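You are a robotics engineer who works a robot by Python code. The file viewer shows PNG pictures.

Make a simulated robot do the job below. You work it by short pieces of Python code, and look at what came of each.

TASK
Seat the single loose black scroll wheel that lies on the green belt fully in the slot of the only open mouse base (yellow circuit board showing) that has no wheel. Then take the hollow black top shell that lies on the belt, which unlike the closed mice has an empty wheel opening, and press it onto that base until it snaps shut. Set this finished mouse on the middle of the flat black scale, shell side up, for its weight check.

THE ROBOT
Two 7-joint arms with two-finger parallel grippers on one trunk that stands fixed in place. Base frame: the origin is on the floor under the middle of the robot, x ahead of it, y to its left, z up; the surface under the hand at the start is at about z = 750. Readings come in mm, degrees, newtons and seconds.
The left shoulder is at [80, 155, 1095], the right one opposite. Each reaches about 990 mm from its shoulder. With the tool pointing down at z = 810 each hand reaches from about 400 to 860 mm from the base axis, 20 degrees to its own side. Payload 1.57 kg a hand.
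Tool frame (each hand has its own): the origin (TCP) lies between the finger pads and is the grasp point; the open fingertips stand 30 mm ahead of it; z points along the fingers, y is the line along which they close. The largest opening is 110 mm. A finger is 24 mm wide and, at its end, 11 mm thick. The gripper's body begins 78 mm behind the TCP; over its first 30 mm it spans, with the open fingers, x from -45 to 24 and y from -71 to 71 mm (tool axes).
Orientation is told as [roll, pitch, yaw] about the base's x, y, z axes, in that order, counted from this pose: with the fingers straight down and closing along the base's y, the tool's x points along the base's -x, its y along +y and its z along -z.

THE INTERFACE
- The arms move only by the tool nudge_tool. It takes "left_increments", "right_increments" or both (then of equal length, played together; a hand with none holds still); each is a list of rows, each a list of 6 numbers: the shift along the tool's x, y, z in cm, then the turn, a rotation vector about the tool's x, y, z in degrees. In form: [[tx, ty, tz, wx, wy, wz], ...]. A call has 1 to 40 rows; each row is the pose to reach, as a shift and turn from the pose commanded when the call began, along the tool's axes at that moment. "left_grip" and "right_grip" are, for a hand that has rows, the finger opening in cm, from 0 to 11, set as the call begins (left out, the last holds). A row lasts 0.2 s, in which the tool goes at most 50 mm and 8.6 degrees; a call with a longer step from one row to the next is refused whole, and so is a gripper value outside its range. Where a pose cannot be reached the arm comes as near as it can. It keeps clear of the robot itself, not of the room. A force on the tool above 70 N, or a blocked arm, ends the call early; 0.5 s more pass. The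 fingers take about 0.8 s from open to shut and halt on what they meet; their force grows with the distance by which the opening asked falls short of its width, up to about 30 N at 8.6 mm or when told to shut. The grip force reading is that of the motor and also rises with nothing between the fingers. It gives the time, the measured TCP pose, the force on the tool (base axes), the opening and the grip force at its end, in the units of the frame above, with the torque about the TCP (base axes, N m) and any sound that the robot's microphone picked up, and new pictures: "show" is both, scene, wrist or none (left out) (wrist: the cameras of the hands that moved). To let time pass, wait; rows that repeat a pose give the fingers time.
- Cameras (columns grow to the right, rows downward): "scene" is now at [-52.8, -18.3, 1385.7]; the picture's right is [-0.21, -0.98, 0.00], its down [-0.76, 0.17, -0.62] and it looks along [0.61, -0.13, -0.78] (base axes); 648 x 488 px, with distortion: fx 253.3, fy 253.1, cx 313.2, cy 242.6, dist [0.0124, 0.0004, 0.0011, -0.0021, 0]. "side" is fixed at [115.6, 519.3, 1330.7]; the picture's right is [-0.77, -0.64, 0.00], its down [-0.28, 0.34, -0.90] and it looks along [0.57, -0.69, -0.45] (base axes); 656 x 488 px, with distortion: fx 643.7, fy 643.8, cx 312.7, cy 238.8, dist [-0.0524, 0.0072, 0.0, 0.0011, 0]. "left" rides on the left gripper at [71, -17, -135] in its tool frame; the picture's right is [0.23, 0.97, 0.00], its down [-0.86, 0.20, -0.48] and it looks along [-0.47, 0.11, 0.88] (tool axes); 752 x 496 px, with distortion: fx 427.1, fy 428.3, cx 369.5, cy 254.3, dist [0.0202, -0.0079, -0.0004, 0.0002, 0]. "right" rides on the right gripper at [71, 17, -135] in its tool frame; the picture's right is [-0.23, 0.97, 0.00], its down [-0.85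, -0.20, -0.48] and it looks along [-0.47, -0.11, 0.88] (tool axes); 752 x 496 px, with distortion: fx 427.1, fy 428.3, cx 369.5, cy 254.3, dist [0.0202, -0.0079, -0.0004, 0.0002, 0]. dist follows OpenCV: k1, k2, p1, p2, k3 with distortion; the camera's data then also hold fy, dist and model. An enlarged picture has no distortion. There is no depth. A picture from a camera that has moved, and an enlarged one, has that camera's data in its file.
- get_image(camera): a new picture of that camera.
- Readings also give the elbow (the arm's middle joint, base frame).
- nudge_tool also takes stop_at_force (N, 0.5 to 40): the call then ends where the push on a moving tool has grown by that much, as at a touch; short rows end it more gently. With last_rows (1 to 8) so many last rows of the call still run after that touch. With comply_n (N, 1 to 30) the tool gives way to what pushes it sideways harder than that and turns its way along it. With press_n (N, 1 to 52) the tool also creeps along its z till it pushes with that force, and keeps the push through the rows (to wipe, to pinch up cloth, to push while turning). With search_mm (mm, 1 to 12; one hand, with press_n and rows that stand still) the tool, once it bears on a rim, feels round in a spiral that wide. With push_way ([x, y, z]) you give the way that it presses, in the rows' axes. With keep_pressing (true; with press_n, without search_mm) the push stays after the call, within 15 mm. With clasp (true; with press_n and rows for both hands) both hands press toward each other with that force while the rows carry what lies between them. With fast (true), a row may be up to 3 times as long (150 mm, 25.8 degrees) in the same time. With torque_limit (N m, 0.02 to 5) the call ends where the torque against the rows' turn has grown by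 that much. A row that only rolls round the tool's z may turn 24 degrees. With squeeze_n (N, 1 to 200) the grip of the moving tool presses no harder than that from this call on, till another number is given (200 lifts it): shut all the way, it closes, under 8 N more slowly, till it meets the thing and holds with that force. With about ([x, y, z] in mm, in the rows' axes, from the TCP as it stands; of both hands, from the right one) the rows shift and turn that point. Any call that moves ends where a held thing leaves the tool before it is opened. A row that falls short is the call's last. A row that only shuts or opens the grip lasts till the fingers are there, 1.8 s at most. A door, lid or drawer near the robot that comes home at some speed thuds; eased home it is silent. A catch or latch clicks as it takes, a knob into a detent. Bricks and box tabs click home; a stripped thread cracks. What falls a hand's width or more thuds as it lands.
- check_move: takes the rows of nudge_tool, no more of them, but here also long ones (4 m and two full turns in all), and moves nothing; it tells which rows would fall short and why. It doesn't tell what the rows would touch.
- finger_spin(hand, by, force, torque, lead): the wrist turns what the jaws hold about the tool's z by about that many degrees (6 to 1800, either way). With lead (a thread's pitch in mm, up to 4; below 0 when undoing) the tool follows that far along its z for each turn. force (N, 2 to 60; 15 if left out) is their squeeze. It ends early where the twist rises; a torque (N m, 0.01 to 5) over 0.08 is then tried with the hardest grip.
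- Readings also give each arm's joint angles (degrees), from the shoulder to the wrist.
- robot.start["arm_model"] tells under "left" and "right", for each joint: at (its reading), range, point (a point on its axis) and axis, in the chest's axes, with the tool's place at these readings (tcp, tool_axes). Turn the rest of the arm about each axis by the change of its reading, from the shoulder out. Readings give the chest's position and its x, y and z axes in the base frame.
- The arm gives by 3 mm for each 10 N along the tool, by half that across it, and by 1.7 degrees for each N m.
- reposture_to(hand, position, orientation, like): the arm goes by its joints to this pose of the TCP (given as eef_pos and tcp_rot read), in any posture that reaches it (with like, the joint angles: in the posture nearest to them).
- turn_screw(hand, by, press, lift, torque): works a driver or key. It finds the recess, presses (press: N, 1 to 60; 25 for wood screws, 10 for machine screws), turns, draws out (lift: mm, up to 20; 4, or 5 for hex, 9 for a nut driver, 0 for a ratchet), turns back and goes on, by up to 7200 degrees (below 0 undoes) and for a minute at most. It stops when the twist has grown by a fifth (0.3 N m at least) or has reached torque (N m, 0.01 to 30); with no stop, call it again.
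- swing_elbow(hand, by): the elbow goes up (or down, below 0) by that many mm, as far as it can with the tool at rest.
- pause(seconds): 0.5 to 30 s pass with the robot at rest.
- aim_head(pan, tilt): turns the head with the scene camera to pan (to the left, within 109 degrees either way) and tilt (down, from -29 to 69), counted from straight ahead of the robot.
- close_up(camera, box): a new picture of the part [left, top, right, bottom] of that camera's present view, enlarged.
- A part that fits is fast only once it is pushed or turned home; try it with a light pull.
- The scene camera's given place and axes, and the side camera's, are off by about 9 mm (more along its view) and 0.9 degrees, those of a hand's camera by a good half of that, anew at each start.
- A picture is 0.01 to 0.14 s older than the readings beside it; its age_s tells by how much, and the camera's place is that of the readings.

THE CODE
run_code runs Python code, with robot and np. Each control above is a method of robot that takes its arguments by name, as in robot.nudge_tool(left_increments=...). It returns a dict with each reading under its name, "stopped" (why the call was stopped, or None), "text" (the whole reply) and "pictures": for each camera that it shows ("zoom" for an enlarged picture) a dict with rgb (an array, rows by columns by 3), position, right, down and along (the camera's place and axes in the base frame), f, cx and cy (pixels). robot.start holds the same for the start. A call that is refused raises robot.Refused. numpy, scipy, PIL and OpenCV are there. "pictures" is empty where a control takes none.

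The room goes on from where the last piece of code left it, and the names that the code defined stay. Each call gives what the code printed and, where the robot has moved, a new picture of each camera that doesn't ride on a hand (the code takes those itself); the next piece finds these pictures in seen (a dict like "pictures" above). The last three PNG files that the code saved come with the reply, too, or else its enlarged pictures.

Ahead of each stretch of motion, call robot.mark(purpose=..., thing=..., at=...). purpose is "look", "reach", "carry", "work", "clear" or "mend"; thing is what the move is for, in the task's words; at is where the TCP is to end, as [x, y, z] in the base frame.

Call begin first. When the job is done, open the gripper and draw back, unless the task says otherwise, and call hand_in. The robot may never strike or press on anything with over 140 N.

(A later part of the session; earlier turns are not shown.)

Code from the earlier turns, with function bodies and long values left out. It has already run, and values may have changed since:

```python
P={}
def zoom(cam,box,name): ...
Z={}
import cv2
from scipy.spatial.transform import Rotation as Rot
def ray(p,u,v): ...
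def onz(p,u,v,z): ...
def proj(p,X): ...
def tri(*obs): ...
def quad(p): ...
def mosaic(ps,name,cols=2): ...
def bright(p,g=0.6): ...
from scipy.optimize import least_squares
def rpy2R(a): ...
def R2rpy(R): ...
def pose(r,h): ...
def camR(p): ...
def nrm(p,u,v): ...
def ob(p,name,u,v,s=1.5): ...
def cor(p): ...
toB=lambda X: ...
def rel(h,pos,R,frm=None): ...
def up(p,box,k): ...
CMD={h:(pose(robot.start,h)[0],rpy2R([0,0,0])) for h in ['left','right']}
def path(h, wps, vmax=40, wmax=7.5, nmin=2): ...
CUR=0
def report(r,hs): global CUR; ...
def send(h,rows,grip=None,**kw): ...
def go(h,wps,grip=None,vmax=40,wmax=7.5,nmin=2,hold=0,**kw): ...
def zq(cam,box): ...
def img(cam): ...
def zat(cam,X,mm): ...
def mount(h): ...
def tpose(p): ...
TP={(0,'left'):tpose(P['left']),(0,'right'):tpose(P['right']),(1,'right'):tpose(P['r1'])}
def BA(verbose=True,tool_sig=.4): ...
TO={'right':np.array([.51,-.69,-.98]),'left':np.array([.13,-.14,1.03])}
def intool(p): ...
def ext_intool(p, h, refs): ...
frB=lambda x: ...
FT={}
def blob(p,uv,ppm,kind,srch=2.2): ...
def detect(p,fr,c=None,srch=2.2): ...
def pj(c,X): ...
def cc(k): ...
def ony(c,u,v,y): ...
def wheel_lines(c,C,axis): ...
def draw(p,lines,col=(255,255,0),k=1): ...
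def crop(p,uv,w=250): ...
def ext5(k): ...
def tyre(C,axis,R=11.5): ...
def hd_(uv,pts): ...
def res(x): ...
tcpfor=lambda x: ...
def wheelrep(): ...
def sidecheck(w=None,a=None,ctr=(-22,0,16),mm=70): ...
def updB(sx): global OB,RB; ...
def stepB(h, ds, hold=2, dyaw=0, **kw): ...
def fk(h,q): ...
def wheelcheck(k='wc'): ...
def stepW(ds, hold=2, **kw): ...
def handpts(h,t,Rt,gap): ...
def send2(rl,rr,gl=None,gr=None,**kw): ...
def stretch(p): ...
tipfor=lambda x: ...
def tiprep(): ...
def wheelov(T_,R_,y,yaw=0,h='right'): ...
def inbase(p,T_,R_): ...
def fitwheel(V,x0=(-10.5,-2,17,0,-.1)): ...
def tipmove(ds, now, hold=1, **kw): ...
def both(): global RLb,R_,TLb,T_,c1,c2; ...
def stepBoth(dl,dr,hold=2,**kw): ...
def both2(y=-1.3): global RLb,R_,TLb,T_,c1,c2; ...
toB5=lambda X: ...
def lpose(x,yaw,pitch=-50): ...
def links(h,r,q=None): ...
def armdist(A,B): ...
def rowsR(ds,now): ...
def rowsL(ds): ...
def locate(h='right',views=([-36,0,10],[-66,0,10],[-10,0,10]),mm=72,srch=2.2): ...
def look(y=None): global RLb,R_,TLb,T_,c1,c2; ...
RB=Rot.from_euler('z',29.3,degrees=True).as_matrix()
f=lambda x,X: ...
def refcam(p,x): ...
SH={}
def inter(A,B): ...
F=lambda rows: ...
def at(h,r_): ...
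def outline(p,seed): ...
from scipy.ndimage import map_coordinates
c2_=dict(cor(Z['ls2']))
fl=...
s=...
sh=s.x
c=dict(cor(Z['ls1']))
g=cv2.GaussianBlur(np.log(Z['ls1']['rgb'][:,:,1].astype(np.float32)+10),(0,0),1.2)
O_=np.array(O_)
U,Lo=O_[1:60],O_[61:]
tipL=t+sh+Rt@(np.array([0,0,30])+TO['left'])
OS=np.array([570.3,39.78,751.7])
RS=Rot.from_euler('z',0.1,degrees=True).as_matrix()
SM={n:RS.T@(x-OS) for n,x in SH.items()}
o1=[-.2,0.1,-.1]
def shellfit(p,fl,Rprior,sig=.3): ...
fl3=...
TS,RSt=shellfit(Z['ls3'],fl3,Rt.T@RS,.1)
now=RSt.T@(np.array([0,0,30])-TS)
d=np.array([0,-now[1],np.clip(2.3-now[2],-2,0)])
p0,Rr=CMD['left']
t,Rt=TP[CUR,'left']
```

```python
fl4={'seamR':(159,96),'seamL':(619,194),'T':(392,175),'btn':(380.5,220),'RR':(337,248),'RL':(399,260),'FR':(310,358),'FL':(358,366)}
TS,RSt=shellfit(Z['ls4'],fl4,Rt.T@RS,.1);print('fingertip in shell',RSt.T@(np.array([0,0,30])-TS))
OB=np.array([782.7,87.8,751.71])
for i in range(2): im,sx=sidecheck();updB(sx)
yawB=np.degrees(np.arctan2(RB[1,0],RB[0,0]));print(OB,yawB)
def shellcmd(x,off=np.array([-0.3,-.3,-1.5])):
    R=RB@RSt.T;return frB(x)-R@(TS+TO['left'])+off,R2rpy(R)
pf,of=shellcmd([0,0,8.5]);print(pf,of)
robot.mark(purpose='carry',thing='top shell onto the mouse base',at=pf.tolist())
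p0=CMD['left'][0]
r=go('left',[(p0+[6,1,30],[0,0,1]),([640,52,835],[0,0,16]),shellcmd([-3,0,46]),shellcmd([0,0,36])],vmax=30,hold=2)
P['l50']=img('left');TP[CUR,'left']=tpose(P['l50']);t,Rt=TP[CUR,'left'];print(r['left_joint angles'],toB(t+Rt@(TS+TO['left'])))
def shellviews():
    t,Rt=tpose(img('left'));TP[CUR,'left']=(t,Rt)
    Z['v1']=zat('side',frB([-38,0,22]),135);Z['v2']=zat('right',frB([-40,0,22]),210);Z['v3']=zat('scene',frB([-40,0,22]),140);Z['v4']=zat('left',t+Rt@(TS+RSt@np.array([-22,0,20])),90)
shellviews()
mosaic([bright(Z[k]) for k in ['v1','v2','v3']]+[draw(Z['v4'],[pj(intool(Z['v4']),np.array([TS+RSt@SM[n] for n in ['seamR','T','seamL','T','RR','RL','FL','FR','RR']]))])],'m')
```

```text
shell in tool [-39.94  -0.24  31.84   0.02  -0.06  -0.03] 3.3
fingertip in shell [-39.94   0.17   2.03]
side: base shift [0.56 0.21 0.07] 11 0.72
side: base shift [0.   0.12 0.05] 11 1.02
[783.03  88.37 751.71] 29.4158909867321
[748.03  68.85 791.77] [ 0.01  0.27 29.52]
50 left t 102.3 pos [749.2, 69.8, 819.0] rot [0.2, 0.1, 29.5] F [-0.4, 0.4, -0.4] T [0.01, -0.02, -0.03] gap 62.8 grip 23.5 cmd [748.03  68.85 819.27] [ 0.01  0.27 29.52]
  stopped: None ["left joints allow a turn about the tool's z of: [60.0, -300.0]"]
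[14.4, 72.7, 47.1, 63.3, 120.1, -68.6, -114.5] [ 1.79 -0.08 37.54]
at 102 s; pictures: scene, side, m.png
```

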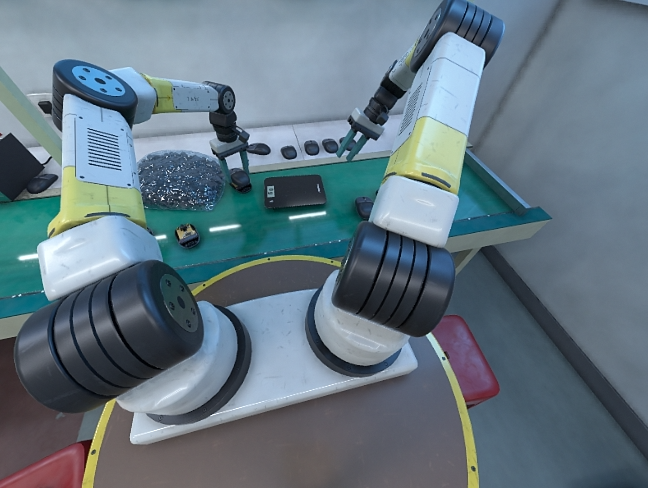

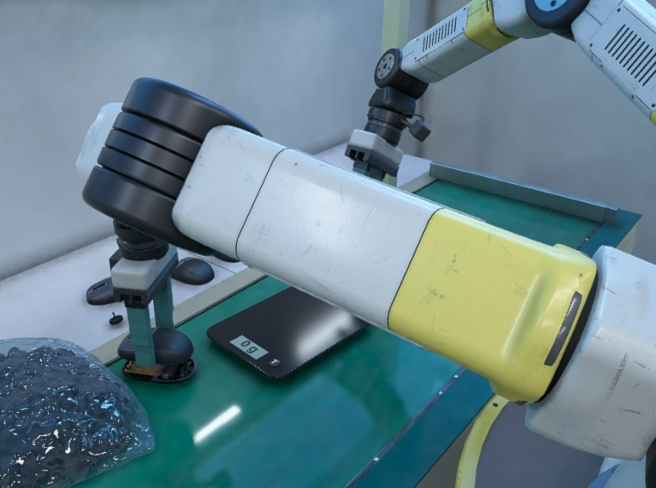

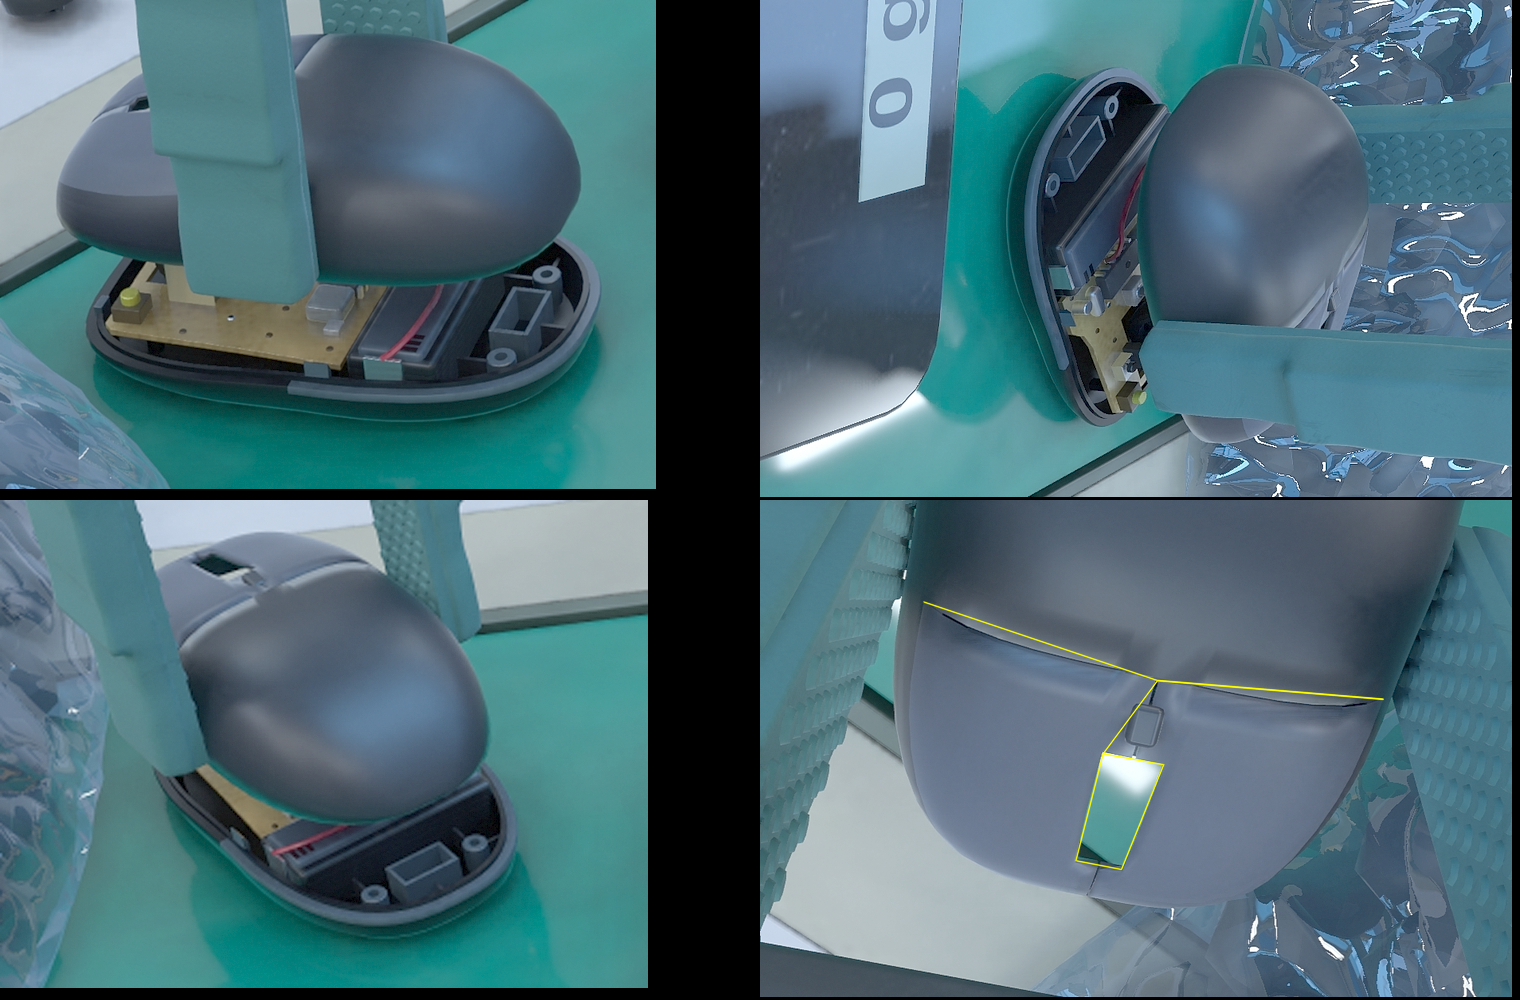

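```python
def regcam(p,srch=3.5):
    # camera in the mouse base's frame, shifted so that the visible base marks match
    c=dict(cor(p));c['position']=toB(c['position'])
    for k in ['right','down','along']: c[k]=RB.T@c[k]
    for sr in (srch,1.3):
        d,_=detect(p,lambda x:x,c,sr);shf=[]
        for n,uv in d.items():
            o_,dd=ray(c,*uv);e=FT[n][0]-o_;shf.append(e-dd*(e@dd))
        if shf: c['position']=c['position']+np.median(shf,0)
    print(p['cam'],list(d),np.std(shf,0) if shf else None,c['position']-toB(cor(p)['position']));return c
def same(c,p):
    q=dict(c);q.update(f=p['f'],cx=p['cx'],cy=p['cy']);return q
Z['v2b']=zat('right',frB([-40,-10,12]),150)
CB={'side':regcam(Z['v1']),'right':regcam(Z['v2b'],5),'scene':regcam(Z['v3'])}
Z['u1']=zat('side',frB([-10,5,50]),65);Z['u2']=zat('right',frB([-30,0,58]),80);Z['u3']=crop(zat('scene',frB([-22,0,58]),60),(324,244),300);Z['u4']=zat('left',t+Rt@(TS+RSt@np.array([-75,0,0])),100)
mosaic([bright(Z[k],.5) for k in ['u1','u2','u3','u4']],'m')
```

```text
side ['H4', 'H5', 'H6', 'H7', 'S2', 'LL', 'BR', 'BL'] [0.06 0.11 0.11] [-0.21 -0.08 -0.08]
right ['H2', 'H3', 'LR', 'BR', 'BL', 'CH'] [0.06 0.23 0.23] [-1.54  1.49 -0.2 ]
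scene ['H7', 'BR', 'BL'] [0.04 0.11 0.03] [-0.22 -0.21 -0.24]
at 102 s; pictures: m.png
```

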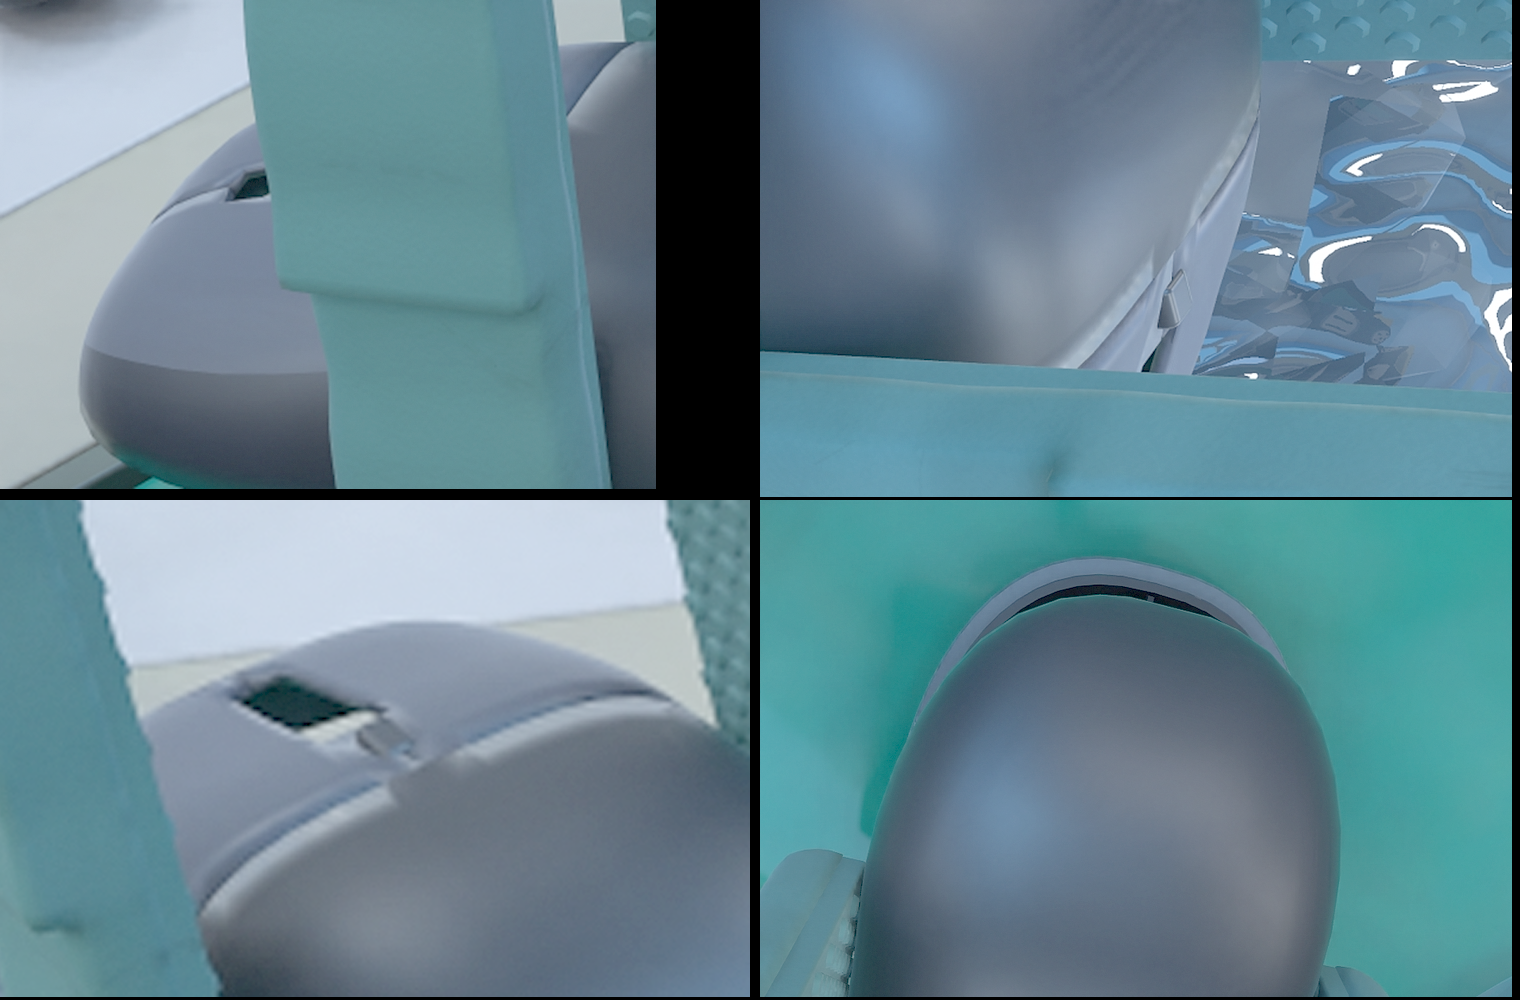

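```python
Rsb=RB.T@Rt@RSt;print('shell rot in base',Rot.from_matrix(Rsb).as_euler('xyz',degrees=True))
obs=[('u1','side','FR',(246,170),2),('u1','side','FL',(224,201),3),('u2','right','btn',(417,294),2),('u3','scene','btn',(386,238),3),('u3','scene','FR',(279,175),3),('u3','scene','FL',(238,201),3),('u3','scene','RR',(371,209),5),('u3','scene','RL',(318,243),4),('u3','scene','T',(420,261),4)]
s=least_squares(lambda x:np.ravel([(pj(same(CB[cm],Z[k]),x+Rsb@SM[n])[0]-uv)/sg for k,cm,n,uv,sg in obs]),[0,0,37.],loss='soft_l1');PS=s.x;print(PS,s.fun.round(1))
half=(RS.T@(O_[60:112]-OS).T).T;half[:,2]=0.3;half=half[half[:,0]<-12]
RIM=np.vstack([half[::-1],half[1:]*[1,-1,1]])
def rimov(p,c,poses):
    return draw(p,[pj(same(c,p),x+RIM@R.T) for x,R in poses])
# left camera in the base frame, from the fitted shell pose
def leftcam(p,PS,Rsb):
    c=inbase(p,TS,RSt);q=dict(c);q['position']=PS+Rsb@c['position']
    for k in ['right','down','along']: q[k]=Rsb@c[k]
    return q
ps=[(PS,Rsb),(np.array([0,0,8.]),np.eye(3))]
mosaic([rimov(Z['v1'],CB['side'],ps),rimov(Z['v2'],CB['right'],ps),rimov(Z['v3'],CB['scene'],ps),rimov(Z['u4'],leftcam(Z['u4'],PS,Rsb),ps)],'m')
```

```text
shell rot in base [ 0.25 -0.24 -0.04]
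[ 1.3   0.23 36.94] [ 0.8  0.7 -0.5  1.6  3.7  1.3 -0.4 -2.1  0.7  0.  -4.4 -0.2  3.8  0.7  1.2  0.2  0.5  1.1]
at 102 s; pictures: m.png
```

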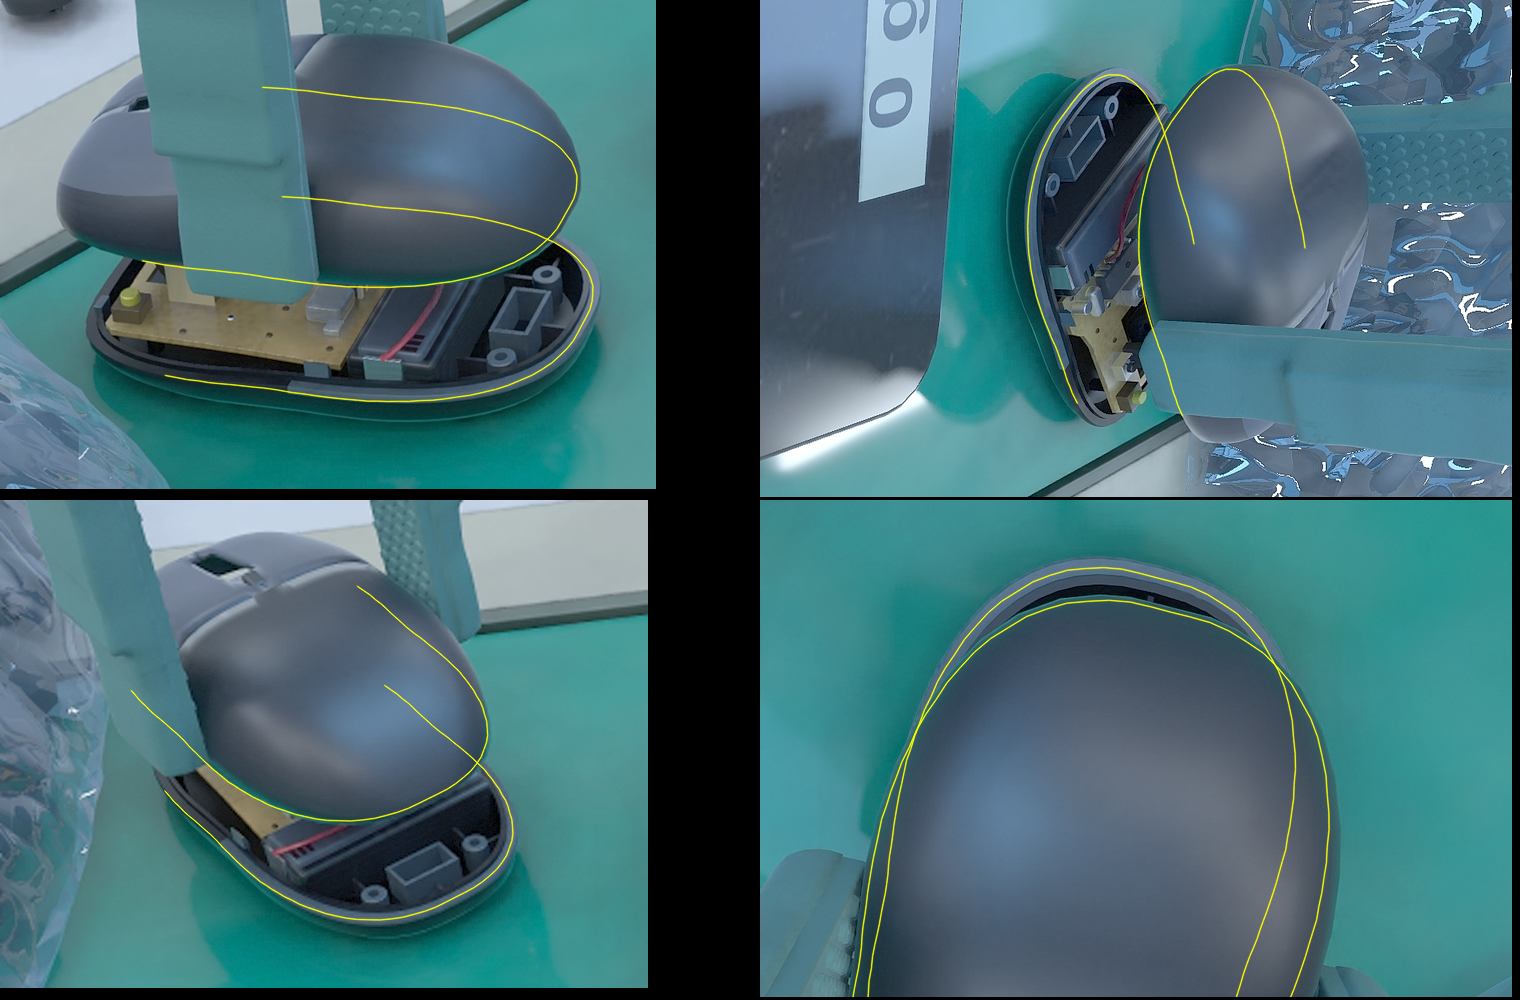

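```python
def rect(p,c,X,ppm=8,n=200):
    # resample picture on a plane through X facing the camera
    d=X-c['position'];d/=np.linalg.norm(d);e1=np.cross(d,[0,0,1.]);e1/=np.linalg.norm(e1);e2=np.cross(d,e1);g=(np.arange(n)-(n-1)/2)/ppm
    uv=pj(same(c,p),(X+g[None,:,None]*e1+g[:,None,None]*e2).reshape(-1,3)).reshape(n,n,2).astype(np.float32)
    im=cv2.remap(cv2.cvtColor(bright(p,.5),cv2.COLOR_RGB2GRAY),uv[...,0],uv[...,1],cv2.INTER_CUBIC,borderMode=cv2.BORDER_REPLICATE).astype(np.float32)
    return cv2.GaussianBlur(im,(0,0),1)-cv2.GaussianBlur(im,(0,0),8),e1,e2
TM=[('side',np.array([-3.,2,15.5]),'u1',80),('scene',np.array([-17.,0,21]),'u3',130),('right',np.array([-27.,0,23.5]),'u2',80)]
TMP=[rect(Z[k],CB[cm],PS+Rsb@x,n=n)[0] for cm,x,k,n in TM]
def track(guess,reg=True):
    global Rsb
    shellviews();Rsb=RB.T@TP[CUR,'left'][1]@RSt
    if reg:
        c=regcam(zat('right',frB([-40,-10,12]),150),4)
        if np.linalg.norm(c['position']-CB['right']['position'])<1.2: CB['right']=c
    A=[];b=[]
    for (cm,x,k,n),tp in zip(TM,TMP):
        X=guess+Rsb@x;p=zat(cm,frB(X),70);im,e1,e2=rect(p,CB[cm],X,n=n+64)
        m=cv2.matchTemplate(im,tp,cv2.TM_CCOEFF_NORMED);_,sc,_,(u,v)=cv2.minMaxLoc(m);print(cm,round(sc,2),(u-32)/8,(v-32)/8)
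        if sc>.4:
            w_=.4 if cm=='right' else 1;A+=[e1*w_,e2*w_];b+=[(u-32)/8*w_,(v-32)/8*w_]
    d=np.linalg.lstsq(np.array(A),np.array(b),rcond=None)[0];x=guess+d
    print('shell',x,'res',np.array(A)@d-b,'rot',Rot.from_matrix(Rsb).as_euler('xyz',degrees=True))
    t,Rt=TP[CUR,'left'];u4=zat('left',t+Rt@(TS+RSt@np.array([-75,0,0])),100);ps=[(x,Rsb)]
    mosaic([rimov(Z['v1'],CB['side'],ps),rimov(Z['v2'],CB['right'],ps),rimov(Z['v3'],CB['scene'],ps),rimov(u4,leftcam(u4,x,Rsb),ps+[(np.array([0,0,8.]),np.eye(3))]),bright(Z['v4'],.5)],'m');return x
r=go('left',[(CMD['left'][0]+RB@np.array([-1.5,0,-9]),R2rpy(CMD['left'][1])),(CMD['left'][0]+RB@np.array([-1.5,0,-19.5]),R2rpy(CMD['left'][1]))],vmax=5,hold=1,stop_at_force=5)
PS=track(np.array([-.2,.2,17.4]),reg=False)
```

```text
51 left t 104.0 pos [746.3, 68.5, 798.6] rot [0.2, 0.1, 29.5] F [0.0, 0.1, -0.4] T [0.0, -0.01, -0.02] gap 62.8 grip 23.7 cmd [746.73  68.11 799.77] [ 0.01  0.27 29.52]
  stopped: None ["left joints allow a turn about the tool's z of: [60.0, -300.0]"]
side 0.92 0.375 0.625
scene 0.7 -0.375 0.5
right 0.67 -0.75 0.875
shell [-0.81  0.74 17.18] res [-0.09 -0.01  0.11  0.12 -0.02 -0.26] rot [ 0.3  -0.22 -0.09]
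at 104 s; pictures: scene, side, m.png
```

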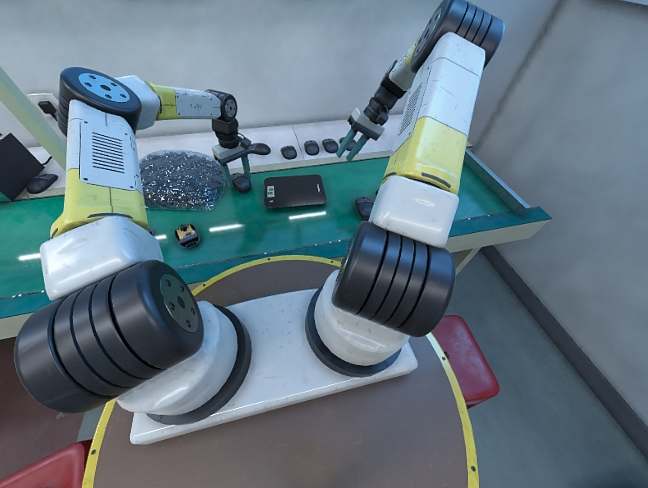

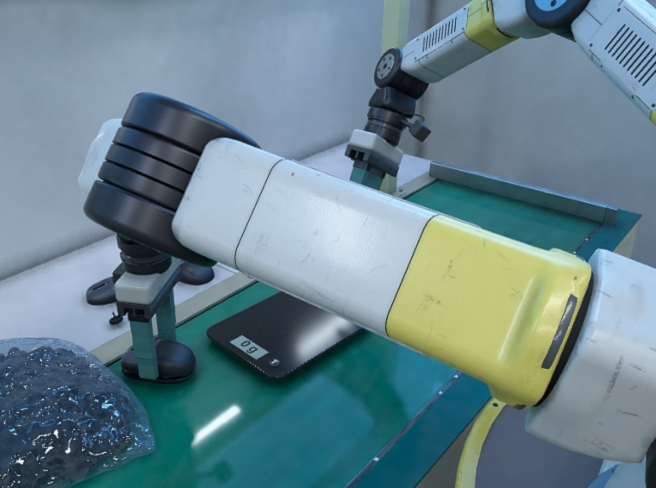

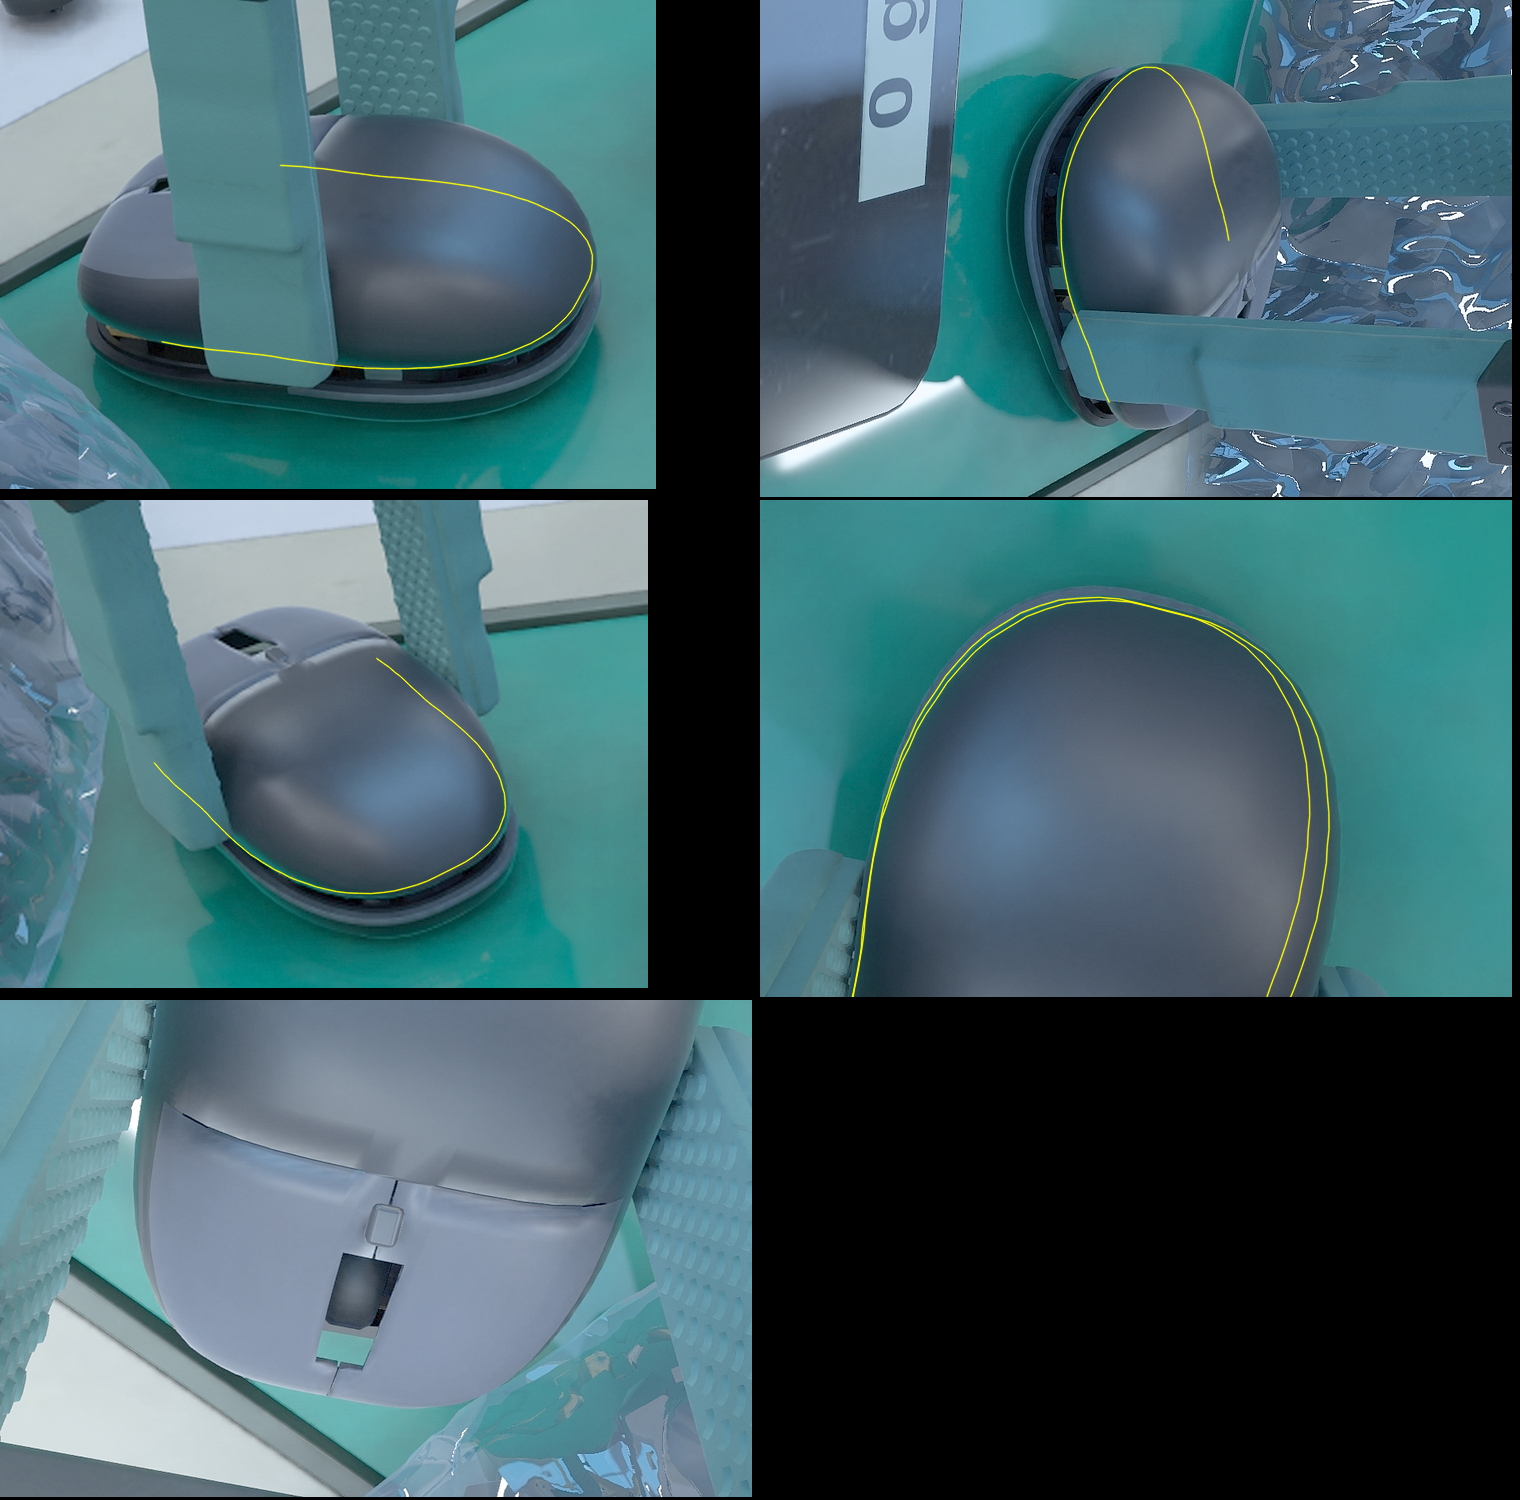

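```python
r=stepB('left',[[.2,-.3,-1],[.35,-.5,-2.2]]+[[.35,-.5,-z] for z in (3.4,4.6,5.8,7,8,9,10)],hold=2,stop_at_force=6)
print('F',RB.T@np.array(r['left_ft_force']),'T',RB.T@np.array(r['left_torque']))
t,Rt=tpose(img('left'));g=toB(t+Rt@(TS+TO['left']))+[-.5,.3,-.6];print(g)
PS=track(g,reg=False)
```

```text
52 left t 106.8 pos [746.2, 68.0, 792.8] rot [0.3, 0.2, 29.5] F [-1.0, 0.6, 1.7] T [-0.04, 0.06, 0.02] gap 62.8 grip 23.7 cmd [746.2  68.  792.8] [ 0.01  0.27 29.52]
  stopped: stopped in row 11 (left hand): the force on the tool changed by as much as was asked; the commanded pose now lies on the row's line, as far along as the tool got ["left joints allow a turn about the tool's z of: [60.0, -300.0]", "stopped in row 11 (left hand): the force on the tool changed by as much as was asked; the commanded pose now lies on the row's line, as far along as the tool got"]
F [-0.58  1.01  1.7 ] T [-0.01  0.07  0.02]
[-2.08 -0.22 10.21]
side 0.57 -1.125 -0.25
scene 0.36 0.875 0.625
right 0.57 0.625 0.0
shell [-0.84 -0.2  10.06] res [ 0.03  0.05  0.08 -0.11] rot [ 0.29 -0.22 -0.04]
at 107 s; pictures: scene, side, m.png
```

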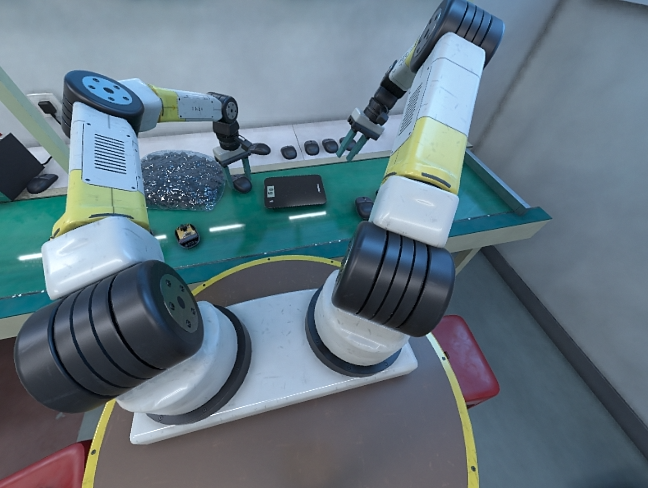

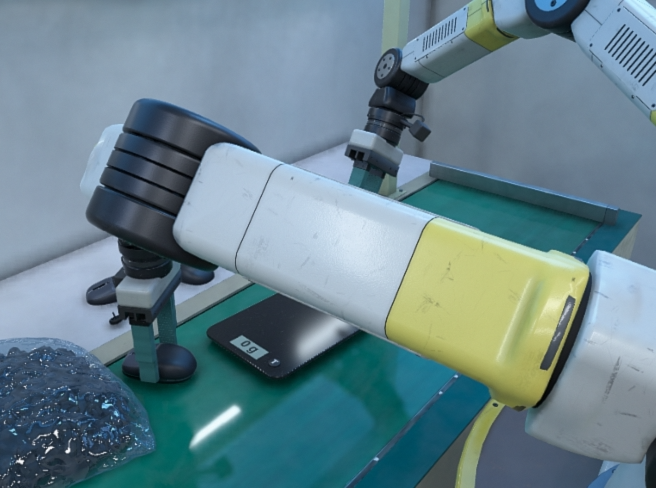

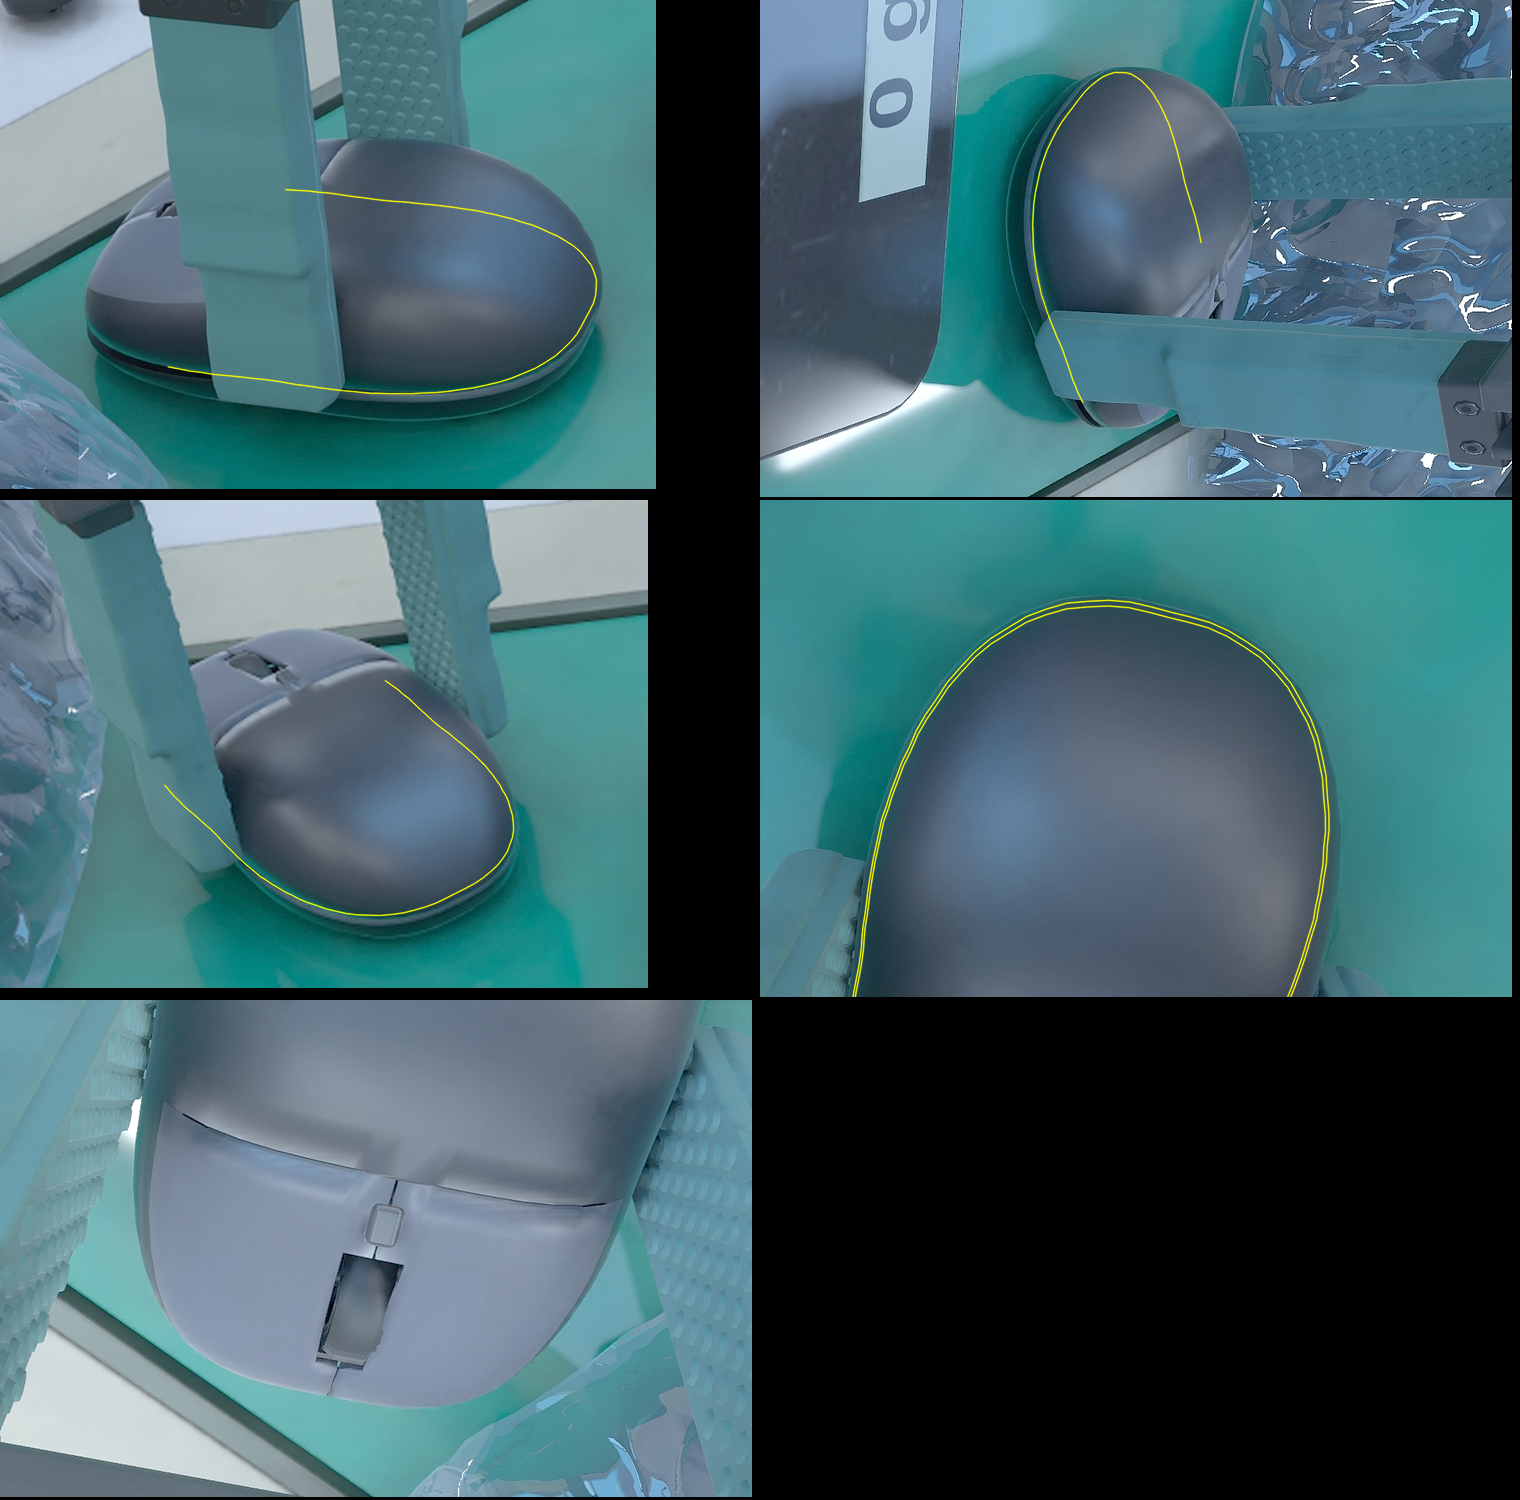

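```python
robot.mark(purpose='work',thing='press the top shell onto the base until it snaps shut',at=(CMD['left'][0]+[0,0,-2.5]).tolist())
def seam():
    return [bright(zat('side',frB([-5,22,8]),60),.5),bright(zat('side',frB([-72,20,8]),65),.5),bright(zat('scene',frB([-75,0,10]),85),.5),bright(zat('right',frB([-50,-25,8]),130),.5)]
S0=seam()
r=stepB('left',[[0,.1,-z] for z in (1.5,3,4.5,6,7.5,9,10.5,12)],hold=3,grip=0,squeeze_n=200)
print('F',RB.T@np.array(r['left_ft_force']),'T',RB.T@np.array(r['left_torque']))
S1=seam();t,Rt=tpose(img('left'));print(toB(t+Rt@(TS+TO['left'])))
v4=zat('left',t+Rt@(TS+RSt@np.array([-22,0,20])),90)
mosaic([S0[0],S1[0],S0[1],S1[1],S1[3],draw(v4,[pj(intool(v4),np.array([TS+RSt@SM[n] for n in ['seamR','T','seamL']]))])],'m')
```

```text
53 left t 109.0 pos [747.4, 68.3, 791.3] rot [0.1, 0.4, 29.5] F [-2.7, 1.4, 24.2] T [-0.14, 0.22, 0.02] gap 62.9 grip 29.5 cmd [746.15  68.09 780.8 ] [ 0.01  0.27 29.52]
  stopped: None ["left joints allow a turn about the tool's z of: [60.0, -300.0]", 'heard: snap']
F [-1.66  2.55 24.2 ] T [-0.01  0.26  0.02]
[-0.81 -0.48  7.77]
at 109 s; pictures: scene, side, m.png
```

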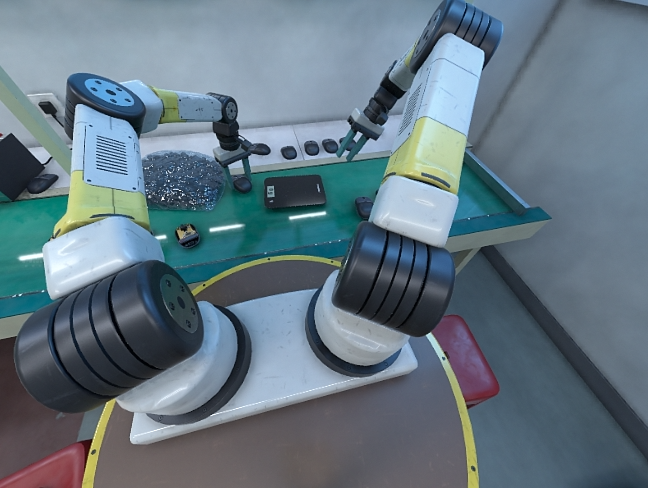

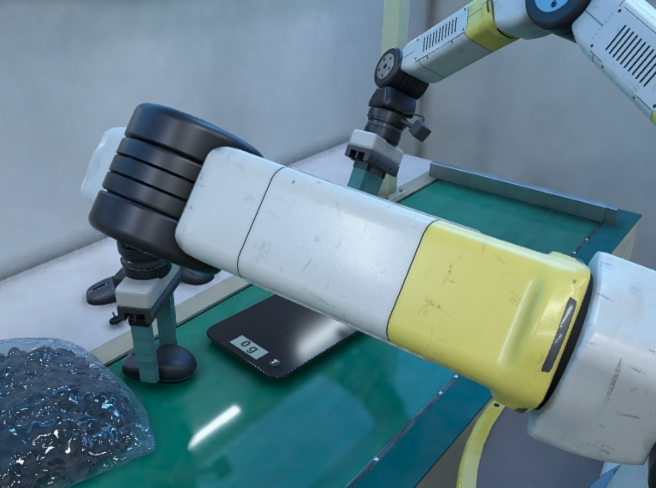

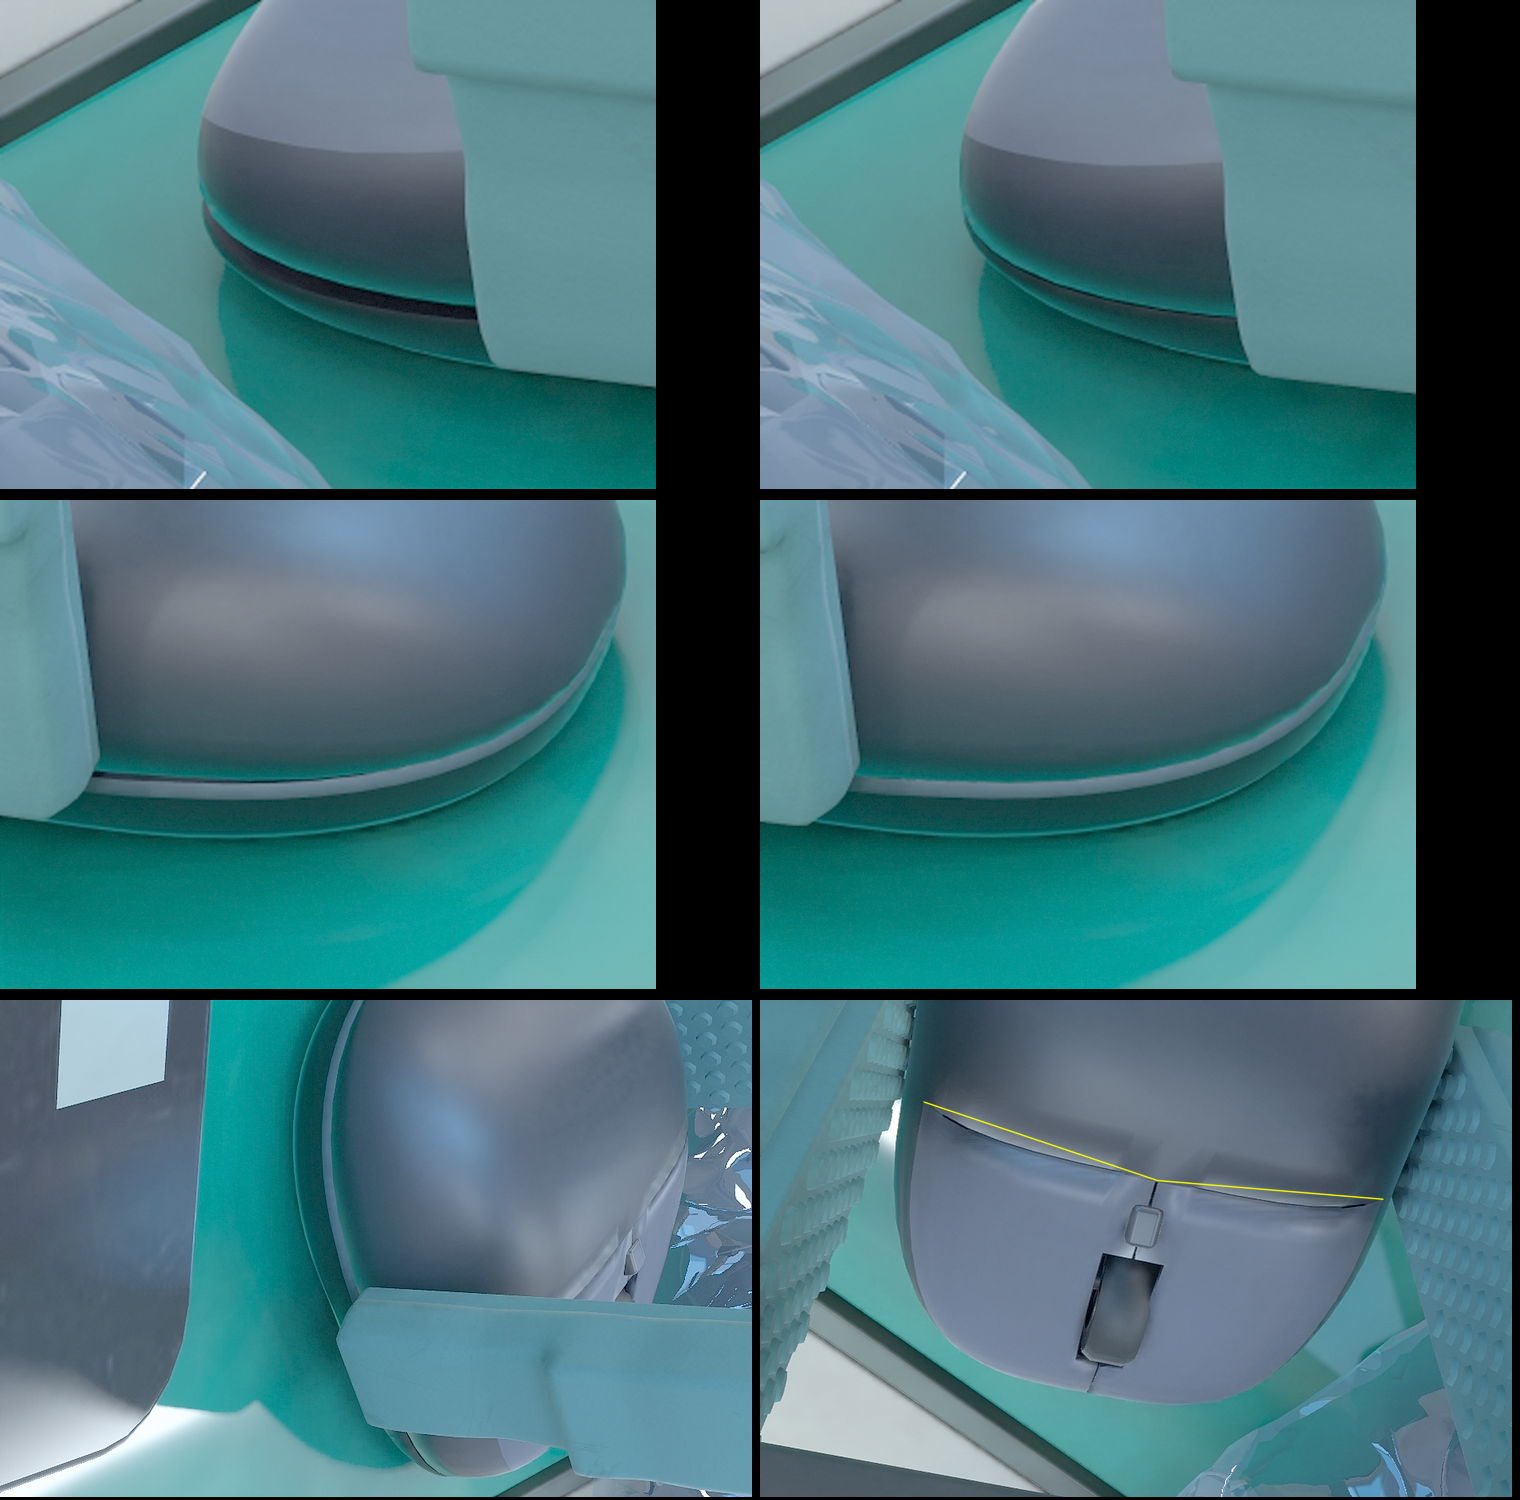

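```python
# scale middle, from the right and scene cameras
Z['sc2']=zat('scene',[662,-121,770],330);Z['sc3']=zq('side',[405,275,470,322])
robot.mark(purpose='carry',thing='finished mouse to the middle of the scale',at=[662,-121,811])
r=stepB('left',[[0,0,z] for z in (3,7,11,15,20,25)],hold=2)
print('F',r['left_ft_force'])
t,Rt=tpose(img('left'));g=toB(t+Rt@(TS+TO['left']));print(g)
mosaic([bright(zat('side',frB([-40,5,g[2]]),135),.5),bright(zat('side',frB([-5,22,g[2]]),60),.5),bright(zat('right',frB([-40,0,g[2]]),200),.5),bright(crop(Z['sm'],(130,340),220),.5),bright(Z['sc2'])],'m')
```

```text
54 left t 110.7 pos [747.9, 66.5, 804.9] rot [0.4, 0.2, 29.5] F [0.6, -0.1, 0.0] T [-0.01, 0.04, 0.0] gap 62.9 grip 29.4 cmd [746.15  68.09 805.8 ] [ 0.01  0.27 29.52]
  stopped: None ["left joints allow a turn about the tool's z of: [60.0, -300.0]"]
F [0.6, -0.1, 0.0]
[ 0.38 -1.02 22.78]
at 111 s; pictures: scene, side, m.png
```

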